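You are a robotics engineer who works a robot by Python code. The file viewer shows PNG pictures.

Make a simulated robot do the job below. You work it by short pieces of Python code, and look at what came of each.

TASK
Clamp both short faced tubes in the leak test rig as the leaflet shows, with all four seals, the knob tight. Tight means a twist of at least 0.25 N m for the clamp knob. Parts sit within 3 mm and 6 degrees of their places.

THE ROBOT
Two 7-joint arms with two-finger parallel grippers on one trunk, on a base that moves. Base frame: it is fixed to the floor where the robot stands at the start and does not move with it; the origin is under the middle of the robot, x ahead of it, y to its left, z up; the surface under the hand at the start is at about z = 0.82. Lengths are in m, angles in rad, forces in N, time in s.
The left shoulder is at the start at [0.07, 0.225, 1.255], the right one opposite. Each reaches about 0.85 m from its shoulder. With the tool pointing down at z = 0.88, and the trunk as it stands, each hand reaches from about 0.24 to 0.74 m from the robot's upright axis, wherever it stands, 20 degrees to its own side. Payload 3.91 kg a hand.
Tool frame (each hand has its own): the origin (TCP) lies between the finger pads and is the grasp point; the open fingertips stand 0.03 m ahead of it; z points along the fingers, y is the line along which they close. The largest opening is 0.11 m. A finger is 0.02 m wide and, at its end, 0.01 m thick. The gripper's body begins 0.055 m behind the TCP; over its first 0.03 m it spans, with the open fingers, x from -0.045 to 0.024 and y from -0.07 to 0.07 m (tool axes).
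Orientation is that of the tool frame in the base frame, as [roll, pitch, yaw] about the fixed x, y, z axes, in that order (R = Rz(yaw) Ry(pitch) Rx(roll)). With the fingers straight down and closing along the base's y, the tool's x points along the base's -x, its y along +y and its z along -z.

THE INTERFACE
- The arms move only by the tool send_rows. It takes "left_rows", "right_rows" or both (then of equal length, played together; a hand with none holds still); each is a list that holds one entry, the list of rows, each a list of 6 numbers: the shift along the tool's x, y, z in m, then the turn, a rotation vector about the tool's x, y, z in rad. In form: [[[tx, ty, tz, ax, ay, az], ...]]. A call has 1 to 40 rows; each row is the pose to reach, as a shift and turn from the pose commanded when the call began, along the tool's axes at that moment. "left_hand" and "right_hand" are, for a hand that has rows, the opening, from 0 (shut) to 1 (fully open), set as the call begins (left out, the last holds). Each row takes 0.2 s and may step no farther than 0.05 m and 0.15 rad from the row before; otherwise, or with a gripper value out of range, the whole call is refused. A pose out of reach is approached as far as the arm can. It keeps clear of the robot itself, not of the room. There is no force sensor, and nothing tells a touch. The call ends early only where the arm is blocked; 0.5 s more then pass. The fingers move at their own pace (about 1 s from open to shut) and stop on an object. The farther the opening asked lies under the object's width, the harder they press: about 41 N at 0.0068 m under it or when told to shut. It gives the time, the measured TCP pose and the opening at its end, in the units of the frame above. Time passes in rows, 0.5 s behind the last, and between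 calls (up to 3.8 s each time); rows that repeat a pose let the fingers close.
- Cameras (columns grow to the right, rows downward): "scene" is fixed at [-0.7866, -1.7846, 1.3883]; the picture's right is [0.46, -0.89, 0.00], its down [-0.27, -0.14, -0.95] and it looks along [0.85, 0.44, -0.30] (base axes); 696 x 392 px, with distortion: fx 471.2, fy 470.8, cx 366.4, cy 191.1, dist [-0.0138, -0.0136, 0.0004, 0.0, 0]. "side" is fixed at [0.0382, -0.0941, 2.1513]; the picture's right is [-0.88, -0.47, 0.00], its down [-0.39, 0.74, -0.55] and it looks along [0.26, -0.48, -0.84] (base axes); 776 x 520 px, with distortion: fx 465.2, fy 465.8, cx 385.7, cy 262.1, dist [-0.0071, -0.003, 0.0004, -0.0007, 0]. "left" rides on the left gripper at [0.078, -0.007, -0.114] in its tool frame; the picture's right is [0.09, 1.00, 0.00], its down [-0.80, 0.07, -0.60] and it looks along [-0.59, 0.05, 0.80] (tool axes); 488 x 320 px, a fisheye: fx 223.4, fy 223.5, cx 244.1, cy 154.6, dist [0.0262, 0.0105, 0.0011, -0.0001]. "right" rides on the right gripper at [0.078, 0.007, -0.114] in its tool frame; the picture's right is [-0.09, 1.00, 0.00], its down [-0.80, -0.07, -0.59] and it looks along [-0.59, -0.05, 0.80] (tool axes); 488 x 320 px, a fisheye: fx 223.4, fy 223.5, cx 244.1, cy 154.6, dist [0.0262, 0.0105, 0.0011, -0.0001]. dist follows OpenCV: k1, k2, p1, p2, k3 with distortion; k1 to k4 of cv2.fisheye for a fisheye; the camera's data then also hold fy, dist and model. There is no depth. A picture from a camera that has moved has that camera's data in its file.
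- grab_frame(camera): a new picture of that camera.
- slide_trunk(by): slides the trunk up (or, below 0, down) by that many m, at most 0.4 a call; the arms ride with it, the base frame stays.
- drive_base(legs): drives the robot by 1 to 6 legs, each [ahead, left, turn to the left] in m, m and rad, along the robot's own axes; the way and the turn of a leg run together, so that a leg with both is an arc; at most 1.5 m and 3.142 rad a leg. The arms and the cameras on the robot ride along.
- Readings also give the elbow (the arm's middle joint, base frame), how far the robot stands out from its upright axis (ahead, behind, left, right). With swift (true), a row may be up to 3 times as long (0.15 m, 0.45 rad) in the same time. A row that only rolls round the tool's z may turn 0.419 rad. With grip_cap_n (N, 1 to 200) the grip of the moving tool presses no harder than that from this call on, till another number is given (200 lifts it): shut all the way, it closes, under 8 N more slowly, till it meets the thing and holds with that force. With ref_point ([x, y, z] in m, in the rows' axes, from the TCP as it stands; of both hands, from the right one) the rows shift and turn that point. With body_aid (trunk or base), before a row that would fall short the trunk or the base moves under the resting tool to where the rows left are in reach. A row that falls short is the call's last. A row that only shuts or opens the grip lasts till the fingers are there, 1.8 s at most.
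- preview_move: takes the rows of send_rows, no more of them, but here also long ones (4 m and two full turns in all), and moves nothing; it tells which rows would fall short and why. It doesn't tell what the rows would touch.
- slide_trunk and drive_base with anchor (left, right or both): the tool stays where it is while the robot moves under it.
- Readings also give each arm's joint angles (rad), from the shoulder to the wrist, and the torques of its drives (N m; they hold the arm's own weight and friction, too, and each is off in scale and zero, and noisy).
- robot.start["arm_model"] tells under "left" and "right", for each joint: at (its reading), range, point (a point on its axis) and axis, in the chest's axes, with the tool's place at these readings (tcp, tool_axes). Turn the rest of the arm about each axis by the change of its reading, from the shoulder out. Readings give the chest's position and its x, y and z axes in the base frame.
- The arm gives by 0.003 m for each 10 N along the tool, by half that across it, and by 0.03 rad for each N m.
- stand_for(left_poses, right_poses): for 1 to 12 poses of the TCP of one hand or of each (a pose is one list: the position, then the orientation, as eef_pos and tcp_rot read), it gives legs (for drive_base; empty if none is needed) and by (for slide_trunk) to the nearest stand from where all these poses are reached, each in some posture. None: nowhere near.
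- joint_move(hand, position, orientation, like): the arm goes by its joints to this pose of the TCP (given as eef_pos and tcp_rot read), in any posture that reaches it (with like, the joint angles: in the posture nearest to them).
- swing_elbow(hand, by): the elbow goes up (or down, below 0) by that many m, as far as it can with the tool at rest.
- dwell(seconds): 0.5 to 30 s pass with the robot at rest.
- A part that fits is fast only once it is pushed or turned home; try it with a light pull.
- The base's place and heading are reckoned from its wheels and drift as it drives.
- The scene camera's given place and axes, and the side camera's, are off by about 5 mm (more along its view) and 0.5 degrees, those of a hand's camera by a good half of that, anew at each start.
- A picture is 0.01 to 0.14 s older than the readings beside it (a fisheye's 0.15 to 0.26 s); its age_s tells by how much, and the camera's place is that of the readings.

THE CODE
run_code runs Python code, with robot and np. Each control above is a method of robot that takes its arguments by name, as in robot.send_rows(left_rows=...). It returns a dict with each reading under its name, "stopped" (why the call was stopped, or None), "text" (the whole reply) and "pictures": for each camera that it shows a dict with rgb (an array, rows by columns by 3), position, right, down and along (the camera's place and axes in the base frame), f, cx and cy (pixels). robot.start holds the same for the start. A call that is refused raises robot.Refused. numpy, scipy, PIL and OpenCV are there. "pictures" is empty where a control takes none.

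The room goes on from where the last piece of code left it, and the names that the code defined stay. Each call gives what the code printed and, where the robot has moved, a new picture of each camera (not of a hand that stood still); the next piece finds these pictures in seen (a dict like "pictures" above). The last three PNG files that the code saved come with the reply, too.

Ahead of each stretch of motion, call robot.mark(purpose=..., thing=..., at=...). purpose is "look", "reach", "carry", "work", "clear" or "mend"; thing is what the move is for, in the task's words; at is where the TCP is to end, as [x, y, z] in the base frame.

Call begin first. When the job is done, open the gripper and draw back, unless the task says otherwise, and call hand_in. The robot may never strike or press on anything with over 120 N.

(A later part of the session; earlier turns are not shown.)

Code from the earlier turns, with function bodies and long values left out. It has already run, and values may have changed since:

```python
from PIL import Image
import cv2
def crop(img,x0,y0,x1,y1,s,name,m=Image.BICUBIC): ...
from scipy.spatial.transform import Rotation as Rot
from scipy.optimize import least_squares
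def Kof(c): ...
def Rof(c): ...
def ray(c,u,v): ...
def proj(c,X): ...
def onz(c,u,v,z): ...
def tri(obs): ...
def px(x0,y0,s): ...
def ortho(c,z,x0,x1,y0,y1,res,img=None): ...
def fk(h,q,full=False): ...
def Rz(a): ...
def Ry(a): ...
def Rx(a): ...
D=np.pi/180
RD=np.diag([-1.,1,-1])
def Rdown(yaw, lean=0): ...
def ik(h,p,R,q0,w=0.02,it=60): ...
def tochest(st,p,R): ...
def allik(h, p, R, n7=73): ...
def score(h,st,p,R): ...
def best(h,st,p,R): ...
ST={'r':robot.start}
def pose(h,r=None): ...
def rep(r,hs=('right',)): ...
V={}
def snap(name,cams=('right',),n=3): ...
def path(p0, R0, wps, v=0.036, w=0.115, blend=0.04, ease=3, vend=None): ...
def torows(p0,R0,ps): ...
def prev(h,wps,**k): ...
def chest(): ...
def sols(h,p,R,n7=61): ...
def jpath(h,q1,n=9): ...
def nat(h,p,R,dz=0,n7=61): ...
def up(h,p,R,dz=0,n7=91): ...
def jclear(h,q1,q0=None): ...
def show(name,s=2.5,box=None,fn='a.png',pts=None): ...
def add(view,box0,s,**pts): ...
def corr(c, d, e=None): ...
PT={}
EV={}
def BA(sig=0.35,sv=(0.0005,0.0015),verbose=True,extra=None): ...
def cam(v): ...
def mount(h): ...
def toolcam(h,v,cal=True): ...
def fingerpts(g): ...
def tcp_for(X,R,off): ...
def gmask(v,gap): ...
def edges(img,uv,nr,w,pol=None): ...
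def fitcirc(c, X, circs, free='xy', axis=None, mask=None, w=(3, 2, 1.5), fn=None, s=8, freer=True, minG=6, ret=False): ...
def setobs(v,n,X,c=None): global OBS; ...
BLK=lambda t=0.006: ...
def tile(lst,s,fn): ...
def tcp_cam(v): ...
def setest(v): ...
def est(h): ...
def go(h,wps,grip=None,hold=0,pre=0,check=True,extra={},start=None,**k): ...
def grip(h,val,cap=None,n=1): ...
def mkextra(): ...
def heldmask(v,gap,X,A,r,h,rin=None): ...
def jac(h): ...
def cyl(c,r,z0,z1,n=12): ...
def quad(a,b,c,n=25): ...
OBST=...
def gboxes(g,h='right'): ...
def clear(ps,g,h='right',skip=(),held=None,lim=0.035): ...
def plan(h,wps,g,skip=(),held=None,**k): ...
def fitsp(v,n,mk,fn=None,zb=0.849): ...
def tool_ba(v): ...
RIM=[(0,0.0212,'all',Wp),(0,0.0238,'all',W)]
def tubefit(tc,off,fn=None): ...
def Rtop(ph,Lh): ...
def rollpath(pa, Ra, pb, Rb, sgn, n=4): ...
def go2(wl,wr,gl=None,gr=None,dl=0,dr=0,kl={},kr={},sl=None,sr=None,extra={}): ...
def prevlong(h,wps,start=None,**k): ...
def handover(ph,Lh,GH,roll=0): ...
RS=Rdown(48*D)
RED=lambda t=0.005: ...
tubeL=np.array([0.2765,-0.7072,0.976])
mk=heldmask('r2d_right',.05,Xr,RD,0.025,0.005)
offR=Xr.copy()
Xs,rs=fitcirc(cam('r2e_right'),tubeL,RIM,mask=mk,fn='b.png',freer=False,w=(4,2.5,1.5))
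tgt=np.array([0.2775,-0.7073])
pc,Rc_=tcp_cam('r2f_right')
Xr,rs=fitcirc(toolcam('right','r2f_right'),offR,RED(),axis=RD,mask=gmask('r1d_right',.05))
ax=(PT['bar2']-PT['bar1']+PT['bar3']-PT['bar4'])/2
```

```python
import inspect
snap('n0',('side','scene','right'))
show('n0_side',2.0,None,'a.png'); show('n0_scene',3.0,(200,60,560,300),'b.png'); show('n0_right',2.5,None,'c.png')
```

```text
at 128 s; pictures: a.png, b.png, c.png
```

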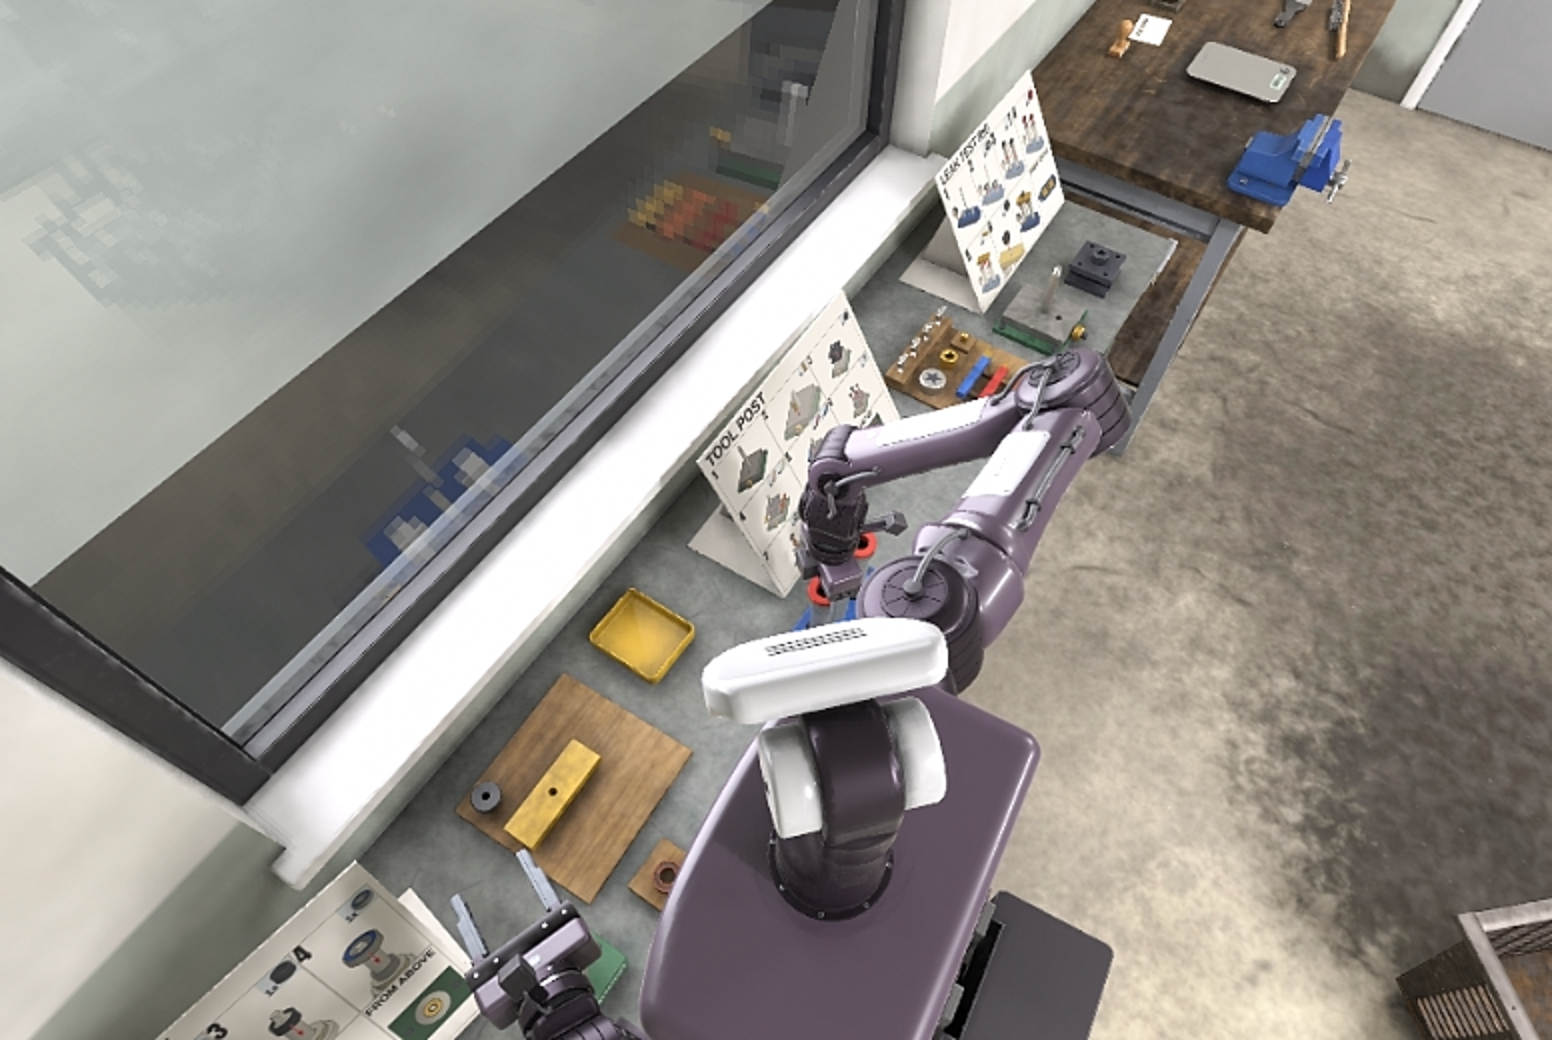

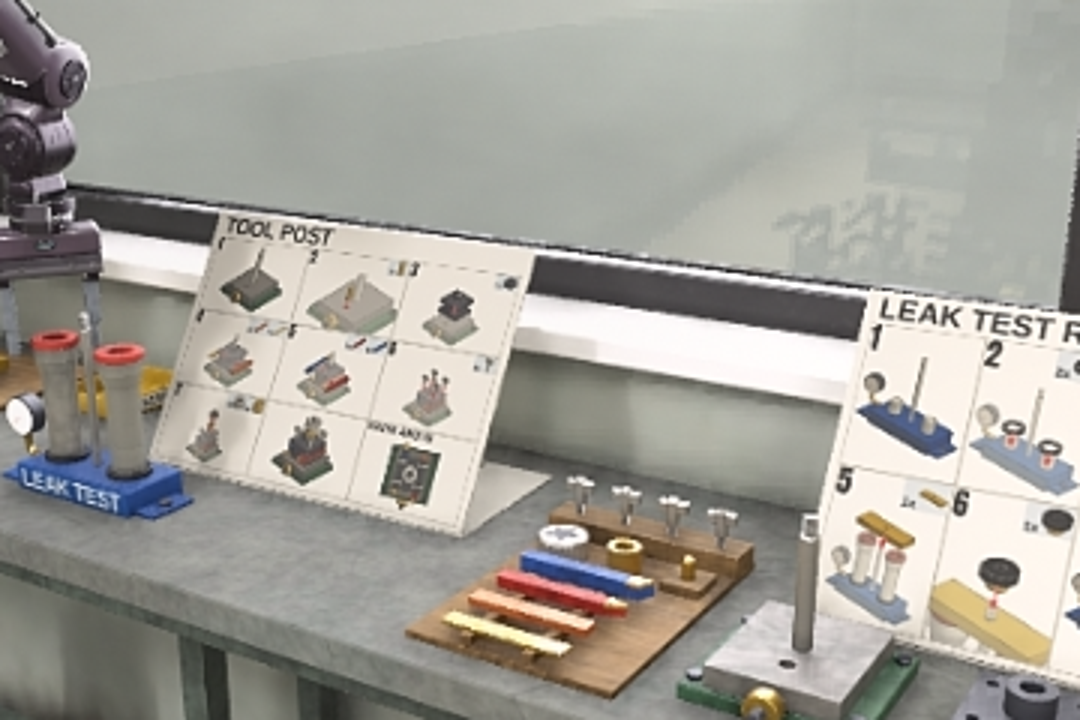

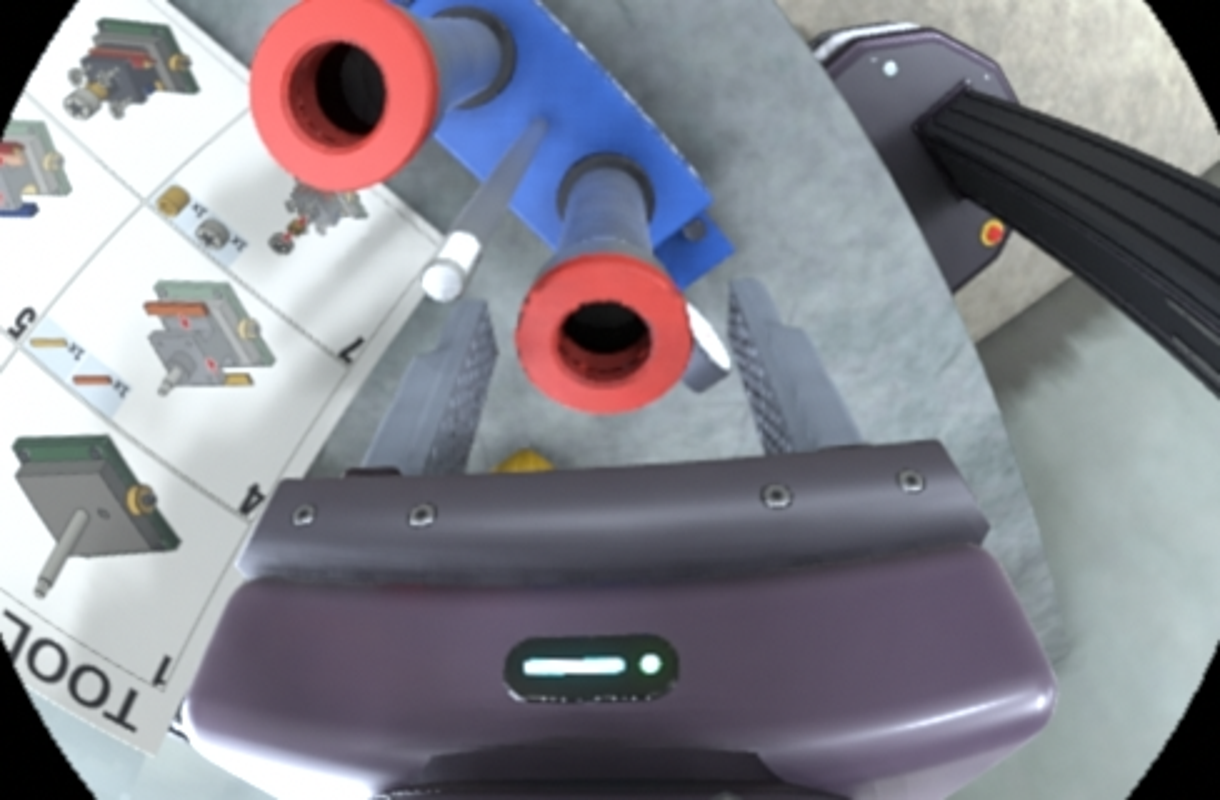

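```python
snap('n1',('scene',),n=6)
show('n1_scene',7.0,(465,150,625,300),'a.png')
show('r2a_right',2.5,None,'b.png')
show('r1a_right',2.5,None,'c.png')
print(PT.keys())
print({k:np.round(PT[k],4) for k in PT if 'bar' in k or 'kn' in k or 'stud' in k})
```

```text
dict_keys(['bar1', 'bar2', 'bar3', 'bar4', 'bd1', 'bd2', 'blk1', 'blk2', 'foot', 'hole', 'knob', 'red1', 'red2', 'tA', 'tB', 'rgFL', 'rgFR', 'rgNR', 'spL', 'spR', 'studtop', 'rgNL'])
{'bar1': array([ 0.4646, -0.3782,  0.8549]), 'bar2': array([ 0.4743, -0.2269,  0.8554]), 'bar3': array([ 0.5247, -0.2293,  0.855 ]), 'bar4': array([ 0.5145, -0.3812,  0.8551]), 'knob': array([ 0.5735, -0.2548,  0.8536]), 'studtop': array([ 0.2727, -0.7526,  1.0179])}
at 128 s; pictures: a.png, b.png, c.png
```

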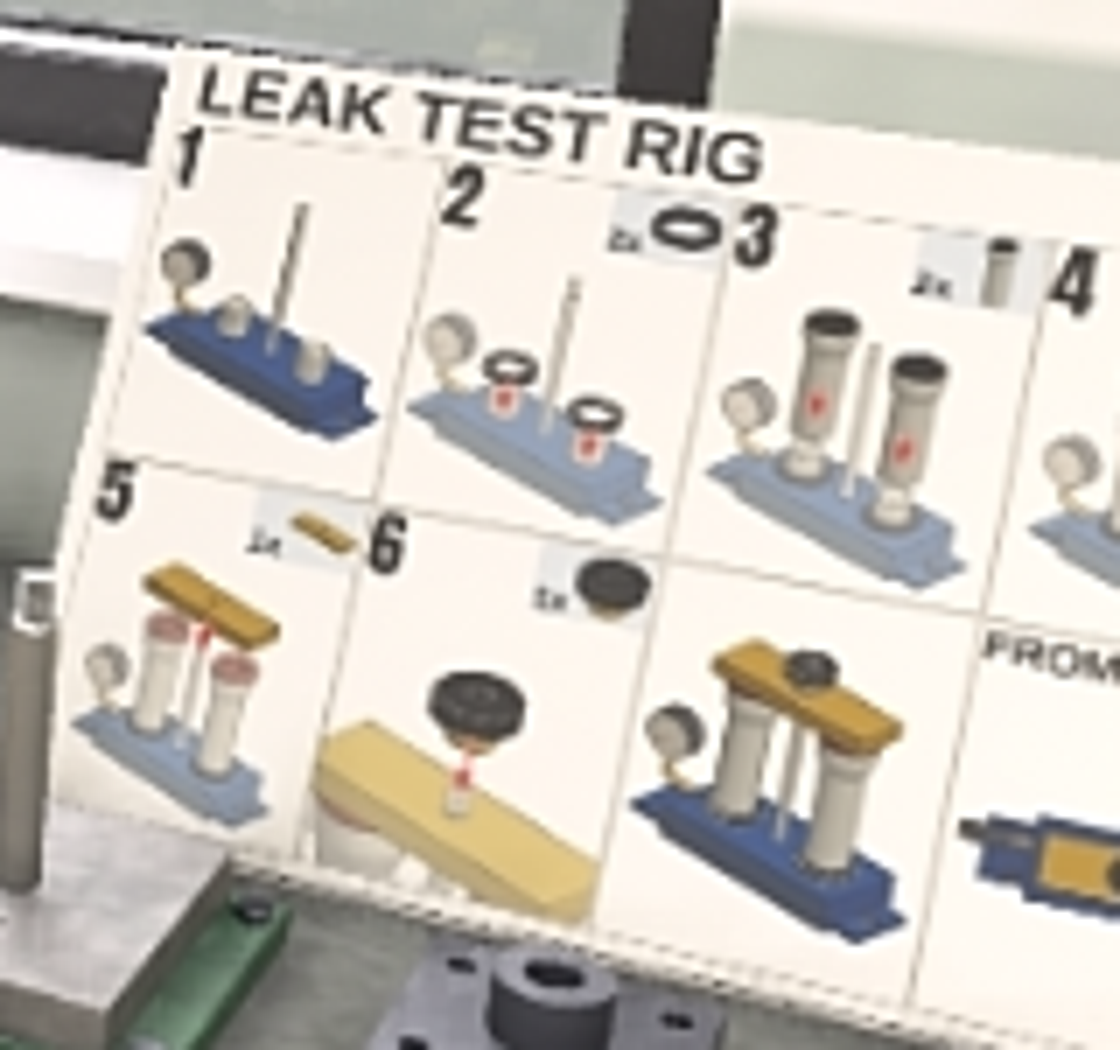

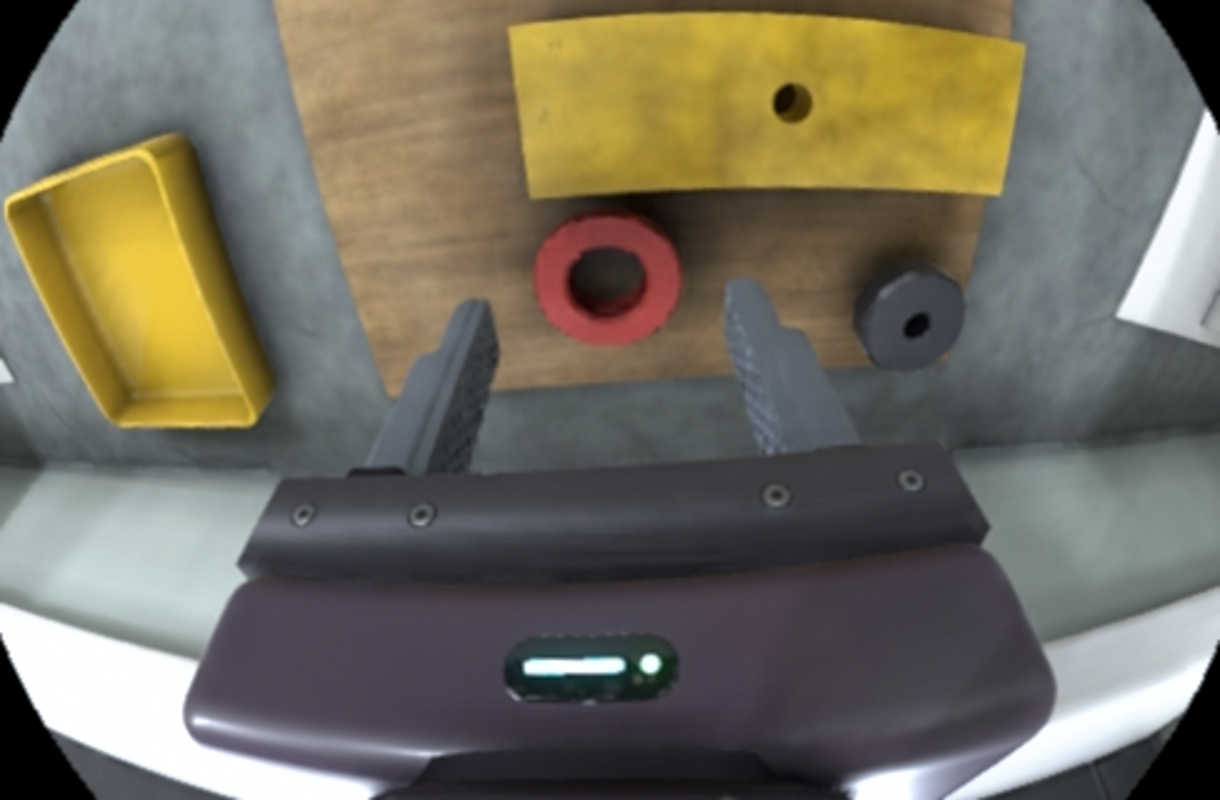

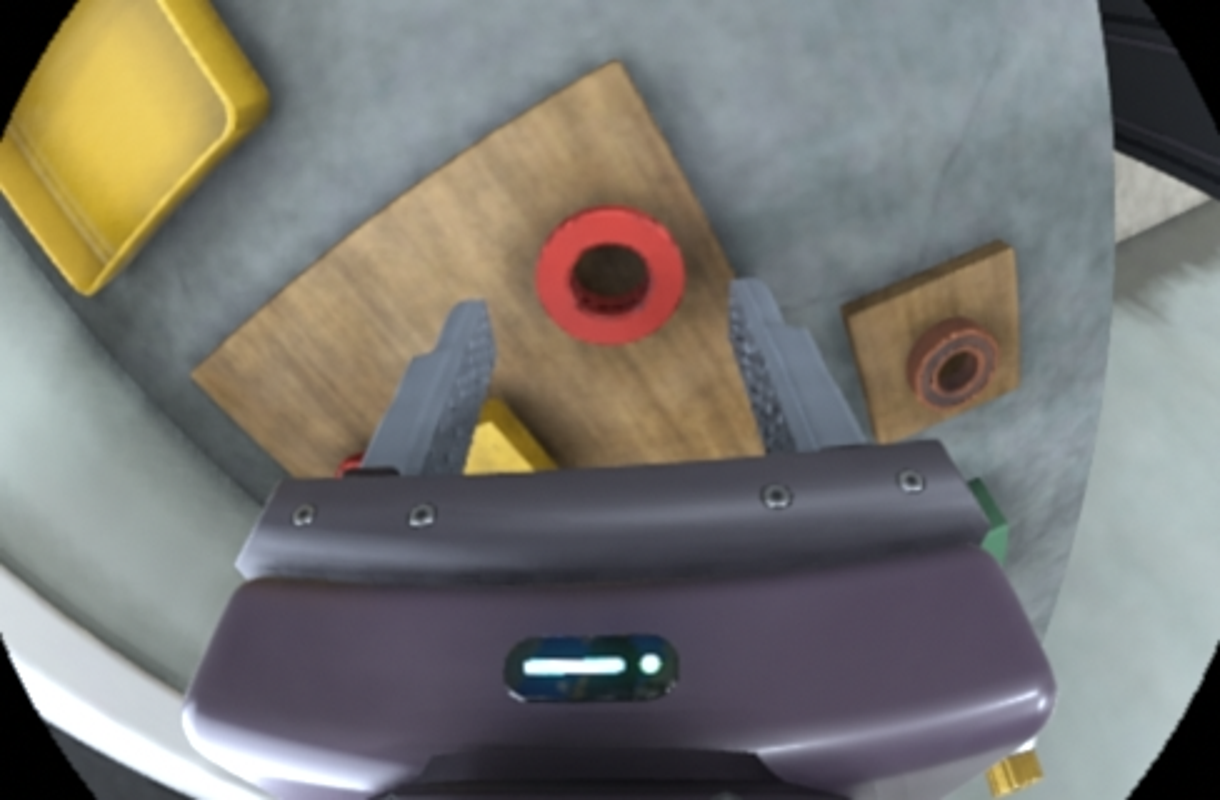

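```python
S0=np.array([0.272,-0.7547,1.0185])
views=[v for v in V if v.endswith('_right') and v[:2] in('t1','t2','r1','r2','s1','s2','n0')]
tiles=[];INFO={}
for v in views:
    c=cam(v); Y=(S0-c['position'])@Rof(c).T
    u,w=proj(c,S0)[0]
    if Y[2]>0 and 20<u<468 and 10<w<190 and np.linalg.norm(Y)<0.26:
        INFO[v]=(int(u)-15,int(w)-18); print(v,round(u,1),round(w,1),round(np.linalg.norm(Y),3),v in EV)
def tile(v,x0,y0,n=30,s=10):
    im=np.array(Image.fromarray(V[v]['rgb']).crop((x0,y0,x0+n,y0+n)).resize((n*s,n*s),Image.BICUBIC)).copy()
    cv2.putText(im,v[:-6],(3,14),cv2.FONT_HERSHEY_SIMPLEX,0.55,(255,255,0),2); return im
ks=list(INFO); T=[tile(v,*INFO[v]) for v in ks]
while len(T)%5: T.append(np.zeros_like(T[0]))
Image.fromarray(np.vstack([np.hstack(T[i:i+5]) for i in range(0,len(T),5)])).save('a.png')
```

```text
t2a_right 180.5 96.5 0.126 False
t2b_right 177.0 118.5 0.105 False
t2c_right 165.7 136.0 0.094 False
r1d_right 255.5 182.3 0.185 False
r2d_right 190.6 85.0 0.143 False
r2e_right 185.3 103.3 0.123 False
r2f_right 178.4 112.8 0.114 False
r2g_right 175.7 116.8 0.113 False
n0_right 175.7 116.8 0.113 False
at 128 s; pictures: a.png
```

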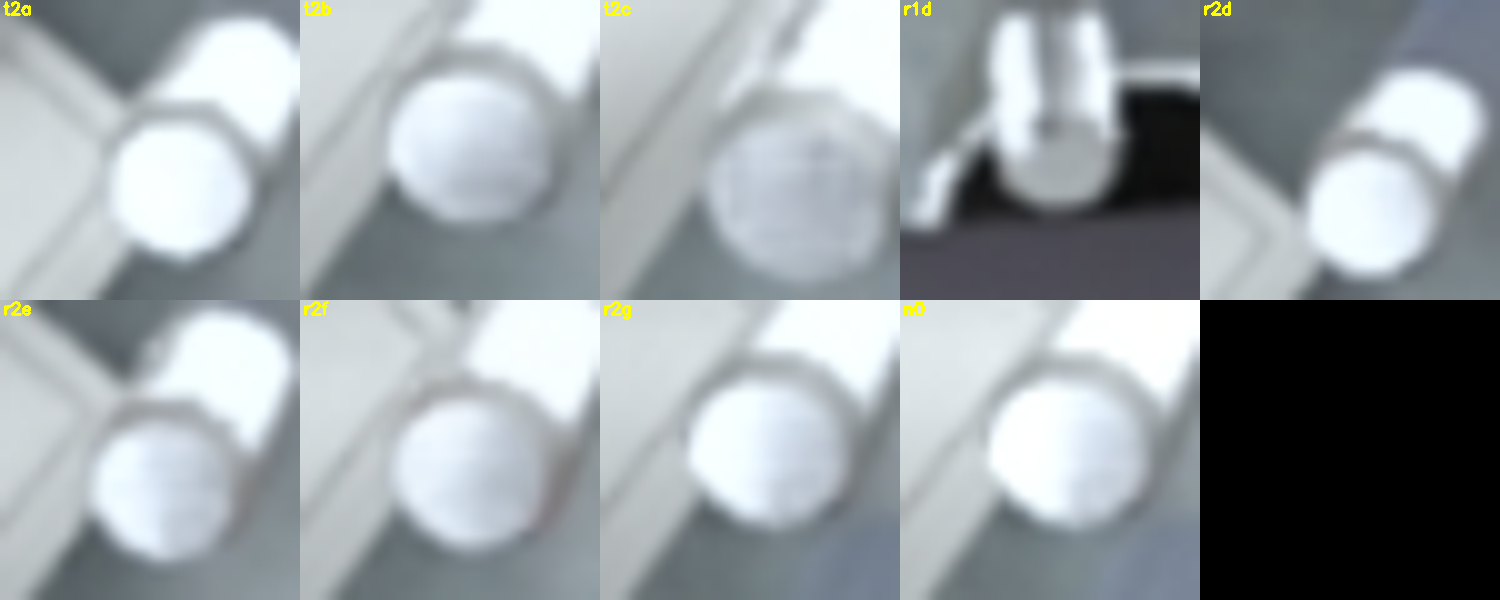

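```python
ST_OBS={}
for v,(x,y) in {'t2a_right':(181,189),'t2b_right':(170,147),'t2c_right':(200,198),'r1d_right':(157,165),'r2d_right':(169,213),'r2e_right':(162,190),'r2f_right':(171,173),'r2g_right':(170,153),'n0_right':(170,153)}.items():
    ST_OBS[v]=px(*INFO[v],10)(x,y)
    print(v,np.round(ST_OBS[v],1),onz(cam(v),*ST_OBS[v],1.0185))
print(tri([(cam(v),*uv) for v,uv in ST_OBS.items()]))
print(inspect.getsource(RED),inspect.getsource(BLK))
c=cam('n0_right')
m=gmask('n0_right',0.070)
XL,_=fitcirc(c,[0.2765,-0.7072,0.983],[(0,0.0245,'far'),(0,0.0137,'all')],mask=m,fn='a.png')
XR,_=fitcirc(c,[0.2672,-0.8026,0.983],[(0,0.0245,'far'),(0,0.0137,'all')],mask=m,fn='b.png')
print((XL+XR)/2,np.linalg.norm(XL-XR),np.arctan2(*(XL-XR)[:2])/D)
```

```text
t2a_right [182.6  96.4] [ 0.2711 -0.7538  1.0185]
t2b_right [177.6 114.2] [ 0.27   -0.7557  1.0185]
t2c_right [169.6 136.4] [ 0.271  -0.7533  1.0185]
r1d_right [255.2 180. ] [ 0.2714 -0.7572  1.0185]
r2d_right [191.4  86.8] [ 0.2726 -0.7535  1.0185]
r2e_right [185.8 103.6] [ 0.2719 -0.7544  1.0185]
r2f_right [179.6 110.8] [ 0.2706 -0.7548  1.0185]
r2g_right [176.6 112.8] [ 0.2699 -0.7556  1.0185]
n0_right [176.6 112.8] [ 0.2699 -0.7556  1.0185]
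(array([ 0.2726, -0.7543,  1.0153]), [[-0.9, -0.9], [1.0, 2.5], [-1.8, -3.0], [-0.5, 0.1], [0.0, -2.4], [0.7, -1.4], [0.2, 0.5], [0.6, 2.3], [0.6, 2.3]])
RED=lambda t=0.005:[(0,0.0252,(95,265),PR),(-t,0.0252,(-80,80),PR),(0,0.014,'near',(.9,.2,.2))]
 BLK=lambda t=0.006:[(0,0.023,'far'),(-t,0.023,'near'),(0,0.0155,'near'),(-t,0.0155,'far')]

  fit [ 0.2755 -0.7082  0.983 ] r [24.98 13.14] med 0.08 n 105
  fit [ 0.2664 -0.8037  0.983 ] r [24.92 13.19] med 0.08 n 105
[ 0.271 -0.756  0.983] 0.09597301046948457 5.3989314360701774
at 128 s; pictures: a.png, b.png
```

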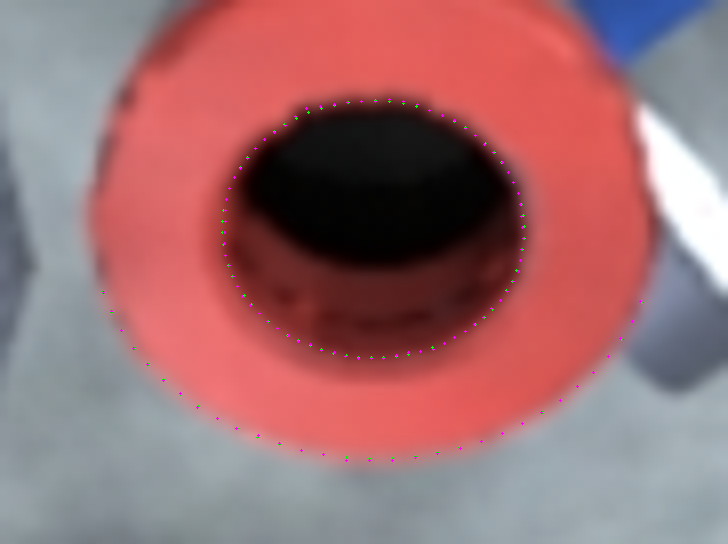

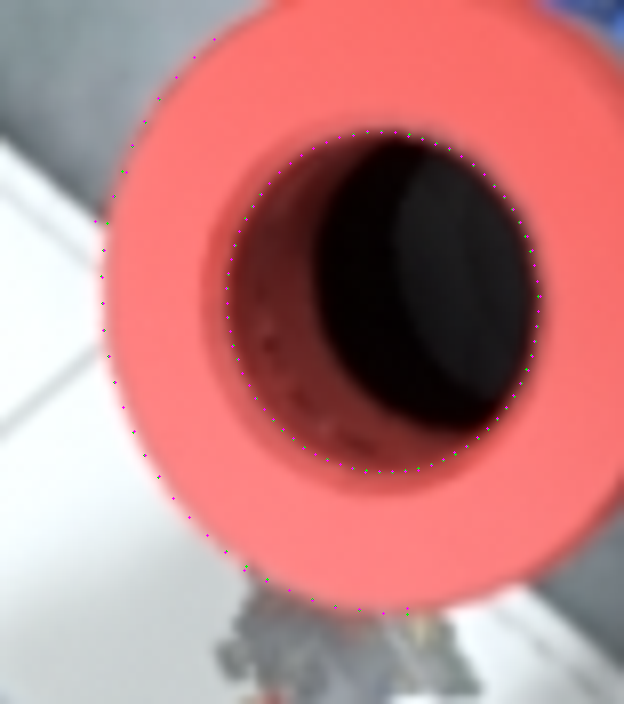

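```python
RB=Rdown(86.2*D) if abs(Rot.from_matrix(Rdown(86.2*D)@Rdown(0).T).as_rotvec()[2]-86.2*D)<1e-3 else Rdown(86.2)
print(RB, RS)
HB=np.array([0.4943,-0.3040,0.855])
pb=HB+0.008*RB[:,0]; 
p0,R0=est('right'); print(p0)
wps=[(np.r_[p0[:2],1.05],RS,0.02),(np.array([0.36,-0.52,1.045]),Rdown(68*D),0.08),(np.r_[pb[:2],0.95],RB,0.04),(np.r_[pb[:2],0.905],RB)]
plan('right',wps,0.070)
```

```text
[[-0.0663 -0.9978  0.    ]
 [-0.9978  0.0663  0.    ]
 [ 0.      0.     -1.    ]] [[-0.6691 -0.7431  0.    ]
 [-0.7431  0.6691  0.    ]
 [ 0.      0.     -1.    ]]
[ 0.2732 -0.7084  1.0009]
18 rows; 46 {'stud': (0.021, 'f2', 0), 'bar': (0.021, 't2', 45), 'tubeL': (0.009, 't2', 0)} every row is in reach
at 128 s; pictures: scene, side
```

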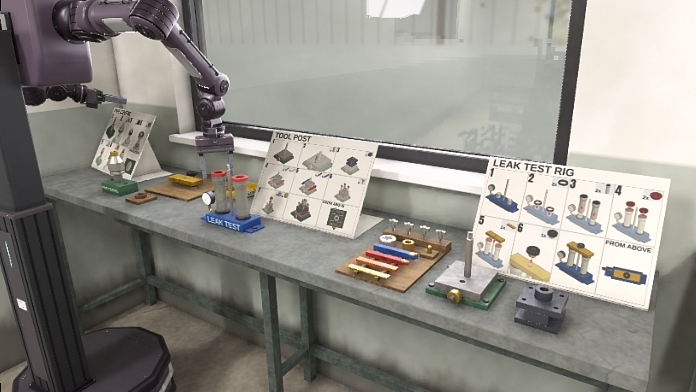

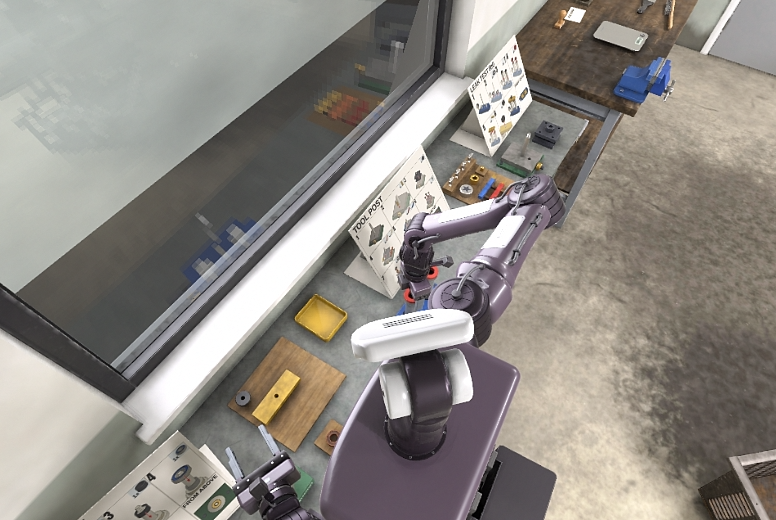

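```python
robot.mark(purpose='reach',thing='yellow clamp bar',at=[float(pb[0]),float(pb[1]),0.866])
go('right',wps)
snap('ba',('right',))
show('ba_right',2.5,None,'a.png',pts=np.array([PT[k] for k in('bar1','bar2','bar3','bar4','hole','knob')]) if False else None)
c=cam('ba_right'); print(proj(c,np.array([PT[k] for k in('bar1','bar2','bar3','bar4','hole','knob')])))
```

```text
t 132.3 stopped None chest [0.0253, -0.2424, 1.4473] base [0.0223, -0.2447, 0.0]
right [0.4951, -0.3118, 0.9063] [3.14, 0.006, -1.633] gap 0.07 
  q [1.199, 0.22, -1.977, 1.14, -0.977, -0.138, 1.016] tq [17.01, -0.63, 5.75, 1.64, -0.03, -0.13, -0.03] el [0.3648, -0.5131, 1.3327]
  rows 18 err mm [1.3 0.2 1.3] deg [0.35 0.07 0.24]
[[270.9884  26.2267]
 [274.1467 185.0373]
 [226.0365 188.3894]
 [200.1893  33.0328]
 [244.4124 121.9959]
 [175.249  174.2677]]
at 132 s; pictures: scene, right, side, a.png
```

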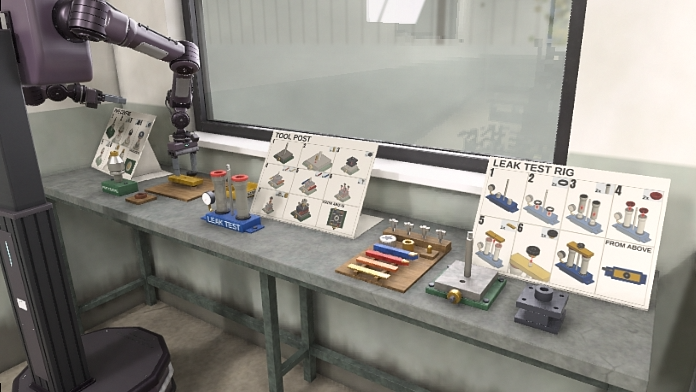

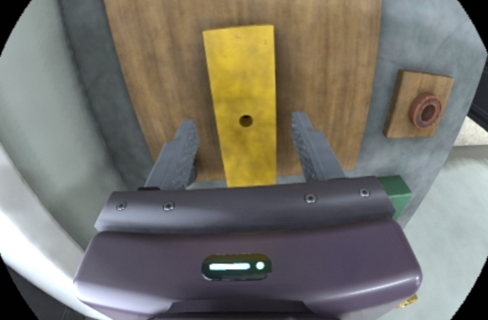

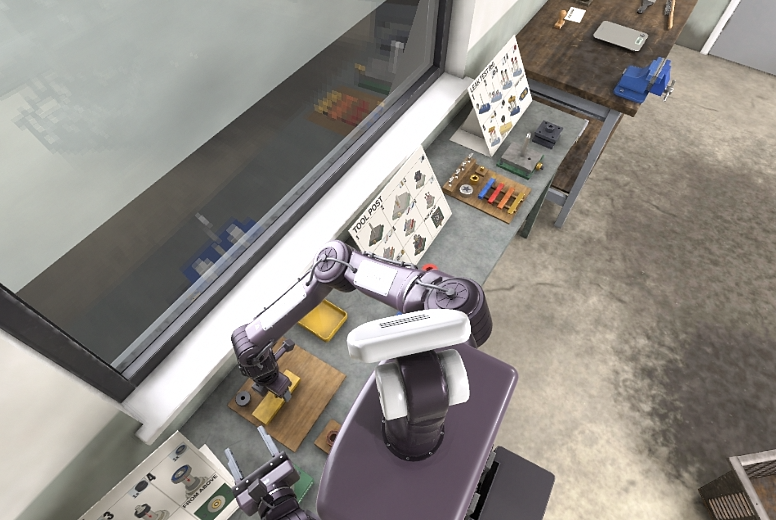

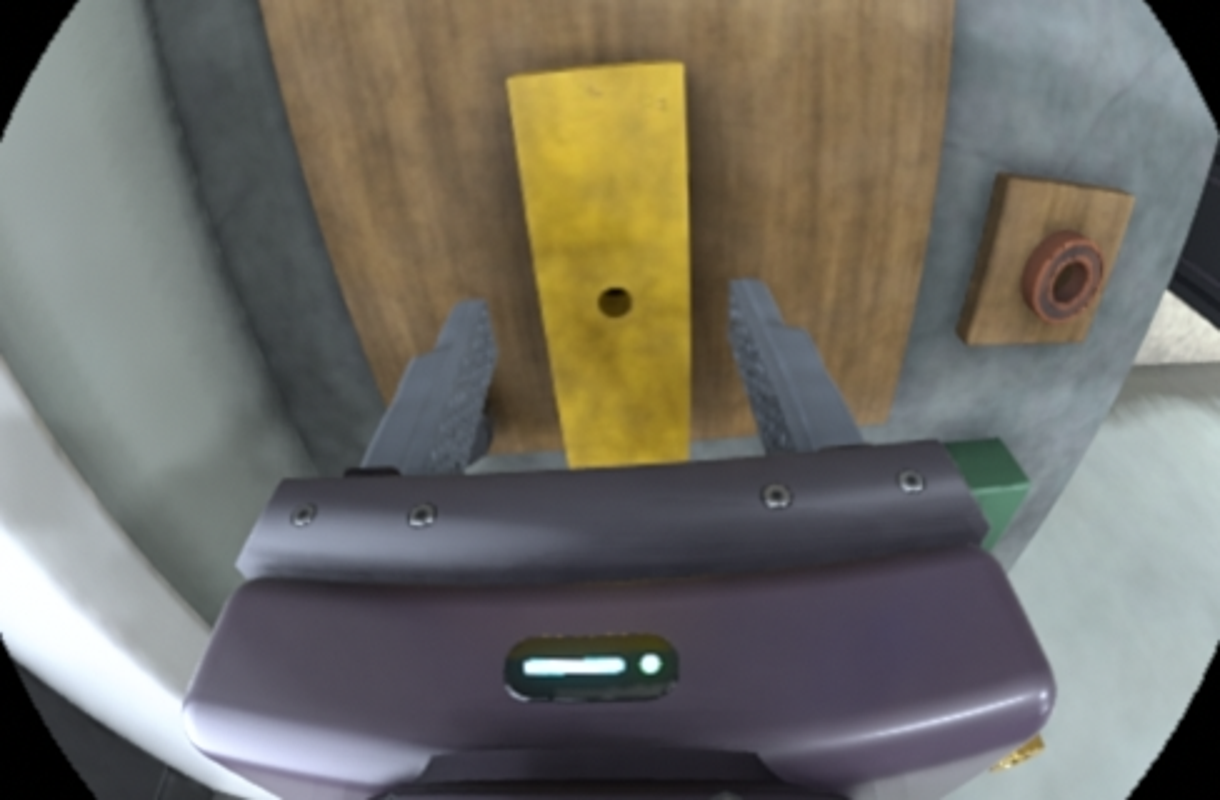

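```python
def barpts(W=0.0505,L=0.152,rh=0.0058,xmin=-0.05):
    P=[];N=[]
    for s in(-1,1):
        for x in np.arange(xmin,L/2-0.003,0.003): P.append([x,s*W/2,0]);N.append([0,s,0])
    for y in np.arange(-W/2+0.003,W/2-0.002,0.002): P.append([L/2,y,0]);N.append([1,0,0])
    for a in np.arange(0,360,12)*D:
        P.append([rh*np.cos(a),rh*np.sin(a),0]);N.append([-np.cos(a),-np.sin(a),0])
    return np.array(P),np.array(N)
def fitbar(c,X,R,free=(0,1,2,5),mask=None,fn=None,dims=[0.0505,0.152,0.0058],fd=(2,),w=(4,2,1.5),xmin=-0.05):
    X=np.array(X,float); dims=np.array(dims,float)
    P0,N0=barpts(*dims,xmin=xmin); n=len(P0)
    def model(X,R,d):
        P=P0.copy(); side=np.abs(N0[:,1])==1; side[-30:]=False; end=(N0[:,0]==1); end[-30:]=False
        P[side,1]=np.sign(P0[side,1])*d[0]/2; P[end,0]=d[1]/2; P[-30:]=-N0[-30:]*d[2]
        return X+P@R.T
    for ww in w:
        Pw=model(X,R,dims); uv=proj(c,Pw); T=np.cross(N0,[0,0,1.])@R.T
        tg=proj(c,Pw+T*1e-4)-uv; nr=np.stack([tg[:,1],-tg[:,0]],1); nr/=np.linalg.norm(nr,axis=1)[:,None]
        nr*=np.sign(((proj(c,Pw+N0@R.T*1e-4)-uv)*nr).sum(1))[:,None]
        e,g=edges(c['rgb'],uv,nr,ww,(0.6,0.6,-0.5))
        ok=(g>4)&(e[:,1]>2)
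        if mask is not None: ok&=~mask[np.clip(np.round(e[:,1]).astype(int),0,319),np.clip(np.round(e[:,0]).astype(int),0,487)]
        def un(x):
            d=np.zeros(6); d[list(free)]=x[:len(free)]; dd=dims.copy(); dd[list(fd)]+=x[len(free):]
            return X+R@d[:3],R@Rot.from_rotvec(d[3:]).as_matrix(),dd
        f=lambda x:((proj(c,model(*un(x)))-e)*nr).sum(1)[ok]
        so=least_squares(f,np.zeros(len(free)+len(fd)),x_scale=0.001,loss='cauchy',f_scale=0.4); X,R,dims=un(so.x)
    print('  bar',X,'rpy',np.round(Rot.from_matrix(R).as_euler('xyz')/D,2),'dims',dims*1000,'med',np.median(np.abs(so.fun)).round(2),ok.sum(),n)
    if fn:
        al=proj(c,model(X,R,dims)); x0,y0=np.maximum(al.min(0).astype(int)-12,0); x1,y1=al.max(0).astype(int)+12; s=5
        im=np.array(Image.fromarray(c['rgb'][y0:y1,x0:x1]).resize((int((x1-x0)*s),int((y1-y0)*s)),Image.BICUBIC))
        for q,col in ((al,(0,255,0)),(e[ok],(255,0,255))):
            for u,v in q: cv2.circle(im,(int(round((u-x0+.5)*s-.5)),int(round((v-y0+.5)*s-.5))),1,col,-1)
        Image.fromarray(im).save(fn)
    return X,R,dims
c=cam('ba_right'); m=gmask('ba_right',0.07)
Xb,Rb,dm=fitbar(c,HB,RB,free=(0,1,5),fd=(0,1,2),mask=m,fn='a.png')
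Xb2,Rb2,dm2=fitbar(c,HB,RB,free=(0,1,2,3,4,5),fd=(2,),mask=m)
print(tcp_cam('ba_right')[0],Rot.from_matrix(tcp_cam('ba_right')[1]).as_euler('xyz')/D)
```

```text
  bar [ 0.4935 -0.3005  0.855 ] rpy [180.     0.   -94.15] dims [ 40.4352 153.3182   7.6758] med 0.07 11 135
  bar [ 0.4957 -0.3115  0.9468] rpy [-131.91   17.6   -95.55] dims [ 50.5    152.      39.7227] med 0.1 11 135
[ 0.4941 -0.312   0.9067] [179.9662   0.3525 -93.4978]
at 132 s; pictures: a.png
```

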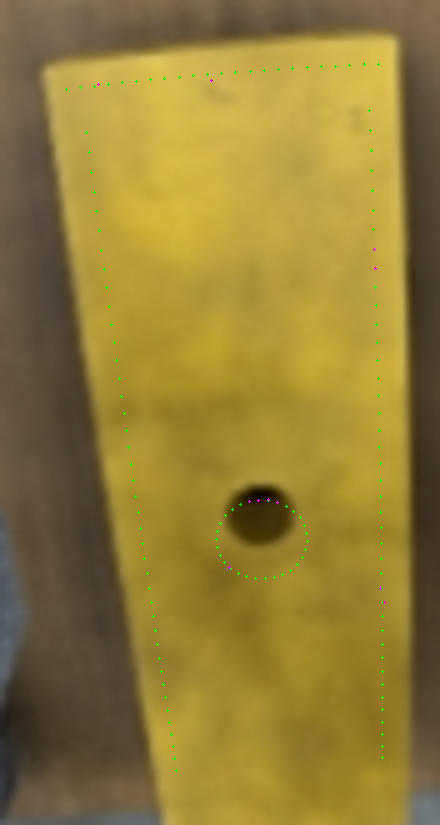

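```python
src=inspect.getsource(fitbar).replace("(0.6,0.6,-0.5))","pol)").replace("xmin=-0.05):","xmin=-0.05,pol=(-0.6,-0.6,0.5)):")
exec(src)
Xb,Rb,dm=fitbar(c,HB,RB,free=(0,1,5),fd=(0,1,2),mask=m,fn='a.png')
Xb2,Rb2,dm2=fitbar(c,HB,RB,free=(0,1,2,3,4,5),fd=(2,),mask=m)
```

```text
bar [ 0.4931 -0.3051  0.855 ] rpy [-180.      0.    -93.78] dims [ 50.0666 152.0775   5.5959] med 0.08 135 135
  bar [ 0.4933 -0.305   0.8545] rpy [177.35   0.95 -93.74] dims [ 50.5    152.       5.5989] med 0.07 135 135
at 132 s; pictures: a.png
```

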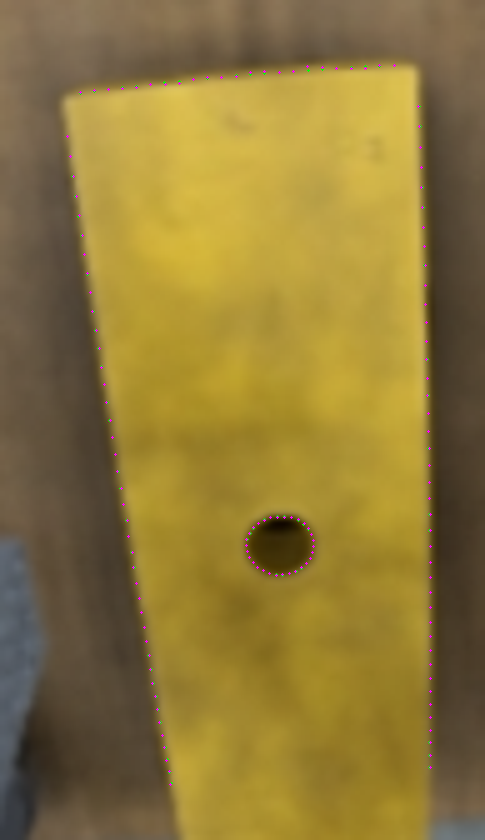

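```python
LEAN=-20*D
RBL=Rdown(86.22*D,LEAN); print(RBL)
Xc=np.r_[Xb[:2],0.847]; pg=Xc-0.0208*RBL[:,2]; print('grip',pg, 'cam',pg+RBL@[0.078,0.007,-0.114])
st=tcp_cam('ba_right')
RRL=Rdown(84.4*D,LEAN); prr=np.array([0.2715,-0.7553,1.033])-0.0208*RRL[:,2]
w1=[(pg+[0,0,0.015],RBL,0.01),(pg,RBL)]
plan('right',w1,0.07,v=0.015)
w2=w1+[(pg+[0,0,0.06],RBL,0.03),(np.array([0.33,-0.55,1.07]),RRL,0.08),(prr+[0,0.08,0.01],RRL),(prr,RRL),(prr-[0,0,0.045],RRL)]
plan('right',w2,0.05,v=0.045,w=0.14,ease=1)
print([ (j['range']) for j in robot.start['arm_model']['right']['joints']] if 'joints' in robot.start['arm_model']['right'] else robot.start['arm_model']['right'])
```

```text
[[-0.0619 -0.9978 -0.0225]
 [-0.9376  0.0659 -0.3413]
 [ 0.342   0.     -0.9397]]
grip [ 0.4936 -0.298   0.8665] cam [ 0.4843 -0.3318  1.0003]
6 rows; 8 {'bar': (0.008, 't2', 7)} every row is in reach
17 rows; 60 {'stud': (0.019, 't2', 55), 'bar': (-0.002, 't2', 7), 'tubeR': (0.018, 't1', 59), 'tubeL': (0.021, 't2', 59)} every row is in reach
{'at': [-0.03368, 2.31658, 0.10559, 1.74638, -1.4659, 0.73967, 1.8422], 'range': [[-1.15192, 2.96706], [-0.40143, 2.56563], [-2.56563, 2.56563], [0.03491, 2.51327], [-1.46608, 1.46608], [-2.00713, 2.00713], [-3.00197, 3.00197]], 'point': [[0.0654, -0.1524, 0.0008], [0.0654, -0.2224, 0.0009], [0.0672, -0.2884, 0.0621], [0.0914, -0.4409, 0.2058], [0.3739, -0.3985, 0.1988], [0.3878, -0.4474, 0.1436], [0.3881, -0.4475, 0.0886]], 'axis': [[0.0, -1.0, 0.0021], [-0.9995, 0.0001, 0.0301], [0.0204, -0.7331, 0.6798], [-0.0833, 0.6763, 0.7319], [0.1942, -0.7093, 0.6776], [0.9633, 0.2683, 0.0048], [0.006, -0.0033, -1.0]], 'slides': [False, False, False, False, False, False, False], 'tcp': [0.3889, -0.448, -0.0464], 'tool_axes': [[-1.0, -0.0002, -0.006], [-0.0002, 1.0, -0.0033], [0.006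, -0.0033, -1.0]]}
at 132 s; pictures: scene, side
```

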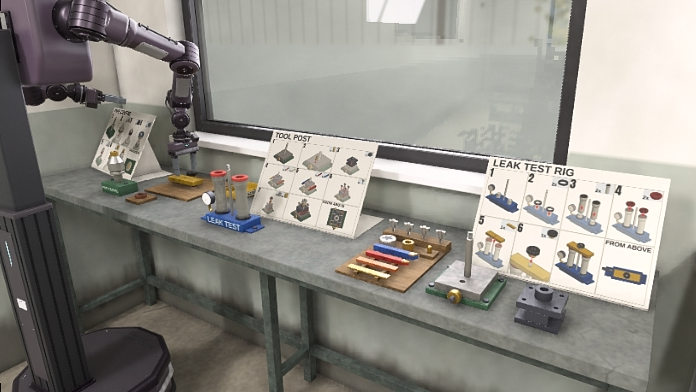

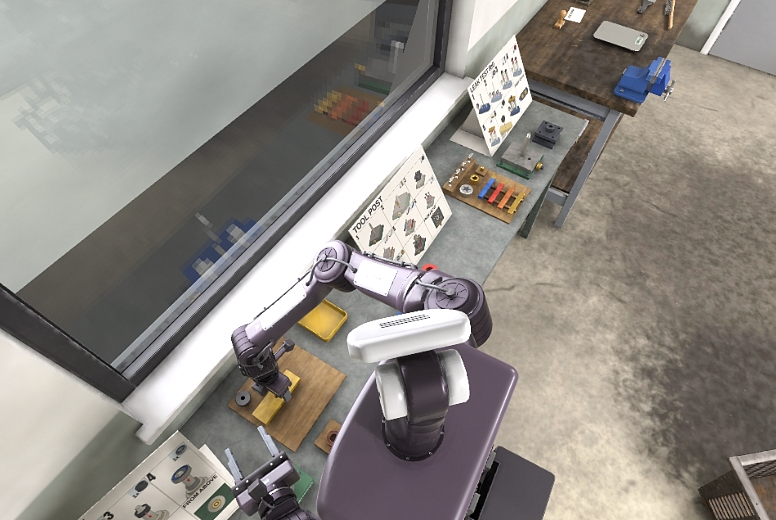

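```python
def near(h,p,R,qref,k=4):
    s=sols(h,p,R,121); d=np.linalg.norm(s[:,:7]-qref,axis=1); i=np.argsort(d)[:k]
    for j in i: print('  ',np.round(s[j],2))
qn=np.array(ST['r']['right_joint angles'])
print('board'); near('right',pg,RBL,qn)
print('rig'); near('right',prr,RRL,np.array([1.31,1.75,-2.02,1.96,-0.89,-0.20,0.1]))
pl,Rl=pose('left'); print(pl,Rl)
print('wrist',pg-0.19*RBL[:,2],pg-0.24*RBL[:,2])
```

```text
board
   [ 1.02 -0.36 -2.42  0.35 -1.15  0.16  1.05  0.32 -0.35  1.29]
   [ 1.   -0.36 -2.36  0.31 -1.17  0.11  1.    0.31 -0.35  1.29]
   [ 1.04 -0.36 -2.47  0.38 -1.13  0.2   1.1   0.32 -0.35  1.29]
   [ 0.98 -0.36 -2.29  0.27 -1.18  0.06  0.95  0.31 -0.34  1.28]
rig
   [ 1.64  1.79 -2.16  2.04 -1.22 -0.57  0.35  0.04 -0.76  1.43]
   [ 1.06  1.74 -1.66  2.05 -1.13 -0.51  0.4   0.06 -0.76  1.46]
   [ 1.99  1.87 -2.42  2.03 -1.32 -0.64  0.3   0.03 -0.76  1.4 ]
   [ 2.22  1.99 -2.54  2.01 -1.43 -0.72  0.25  0.01 -0.74  1.37]
[ 0.3599 -0.1358  1.1792] [[ 0.2313 -0.4245  0.8754]
 [-0.1072 -0.9054 -0.4108]
 [ 0.967   0.0012 -0.2549]]
wrist [ 0.4979 -0.2332  1.0451] [ 0.499  -0.2161  1.0921]
at 132 s; pictures: none, as the robot has not moved
```

```python
for ln in (10,13,15,17):
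    R_=Rdown(86.22*D,-ln*D); zt=0.835+0.03*np.cos(ln*D)+0.01*np.sin(ln*D); p_=Xc-(zt-0.847)/np.cos(ln*D)*R_[:,2]
    cp=p_+R_@[0.078,0.007,-0.114]; d=cp-Xb
    print(ln,p_,'view',np.degrees(np.arctan2(np.hypot(*d[:2]),d[2])).round(1)); near('right',p_,R_,qn,2)
    near('right',p_-Xc+[0.2715,-0.7553,1.03],Rz(-1.8*D)@R_,np.array([1.31,1.75,-2.02,1.96,-0.89,-0.20,0.1]),2)
```

```text
10 [ 0.4933 -0.3017  0.8663] view 21.5
   [ 1.1  -0.06 -2.08  0.74 -1.06 -0.1   1.    0.35 -0.43  1.3 ]
   [ 1.07 -0.05 -2.    0.73 -1.08 -0.16  0.95  0.35 -0.43  1.3 ]
   [ 1.48  1.84 -2.    1.98 -1.12 -0.35  0.2   0.03 -0.76  1.44]
   [ 1.06  1.81 -1.66  2.   -1.02 -0.29  0.25  0.05 -0.76  1.47]
13 [ 0.4934 -0.3006  0.8665] view 18.3
   [ 1.09 -0.13 -2.11  0.65 -1.1  -0.09  1.    0.35 -0.41  1.3 ]
   [ 1.06 -0.11 -2.03  0.64 -1.12 -0.15  0.95  0.34 -0.41  1.29]
   [ 1.42  1.82 -1.96  2.01 -1.12 -0.4   0.25  0.04 -0.76  1.45]
   [ 0.95  1.79 -1.57  2.02 -1.02 -0.35  0.3   0.05 -0.76  1.47]
15 [ 0.4935 -0.2999  0.8666] view 16.2
   [ 1.07 -0.18 -2.14  0.58 -1.12 -0.06  1.    0.34 -0.39  1.3 ]
   [ 1.05 -0.17 -2.07  0.57 -1.14 -0.13  0.95  0.34 -0.4   1.29]
   [ 1.24  1.79 -1.82  2.02 -1.1  -0.42  0.3   0.05 -0.76  1.46]
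   [ 1.68  1.84 -2.17  2.01 -1.19 -0.48  0.25  0.03 -0.76  1.43]
17 [ 0.4935 -0.2992  0.8666] view 14.1
   [ 1.04 -0.23 -2.12  0.48 -1.16 -0.09  0.95  0.33 -0.38  1.29]
   [ 1.06 -0.24 -2.2   0.5  -1.14 -0.03  1.    0.34 -0.38  1.29]
   [ 1.55  1.8  -2.08  2.03 -1.17 -0.5   0.3   0.04 -0.76  1.44]
   [ 1.03  1.76 -1.64  2.04 -1.08 -0.45  0.35  0.06 -0.76  1.47]
at 132 s; pictures: none, as the robot has not moved
```

```python
LEAN=-14*D
RBL=Rdown(86.22*D,LEAN); zt=0.8352+0.03*np.cos(LEAN)-0.01*np.sin(LEAN)
pg=Xc-(zt-0.847)/np.cos(LEAN)*RBL[:,2]+0.002*Rdown(86.22*D)[:,0]*0; print(pg)
go('right',[(pg+[0,0,0.012],RBL,0.01),(pg,RBL)],start=st,v=0.012,w=0.08)
snap('bb',('right',))
c=cam('bb_right'); m=gmask('bb_right',0.07)
Xb3,Rb3,dm3=fitbar(c,Xb,Rb,free=(0,1,2,5),dims=dm,fd=(2,),mask=m,fn='a.png')
pt,Rt=tcp_cam('bb_right'); print(pt,'bar in tool',Rt.T@(Xb3-pt),Rot.from_matrix(Rt.T@Rb3).as_rotvec()/D)
```

```text
[ 0.4934 -0.3002  0.8667]
t 133.9 stopped None chest [0.0253, -0.2422, 1.4473] base [0.0223, -0.2447, 0.0]
right [0.4925, -0.2989, 0.8661] [3.141, -0.248, -1.634] gap 0.07 
  q [1.066, -0.154, -2.089, 0.618, -1.127, -0.115, 0.986] tq [16.54, -3.67, 3.31, 0.44, -0.48, -0.35, 0.04] el [0.3446, -0.4045, 1.2987]
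  rows 6 err mm [-0.9  1.3 -0.6] deg [-0.21  0.05  0.15]
  bar [ 0.495  -0.3041  0.8537] rpy [180.     0.   -93.73] dims [ 50.0666 152.0775   5.6642] med 0.09 126 137
[ 0.4939 -0.2988  0.8659] bar in tool [ 0.0021 -0.0014  0.0131] [  0.0614 -14.2648   0.1674]
at 134 s; pictures: scene, right, side, a.png
```

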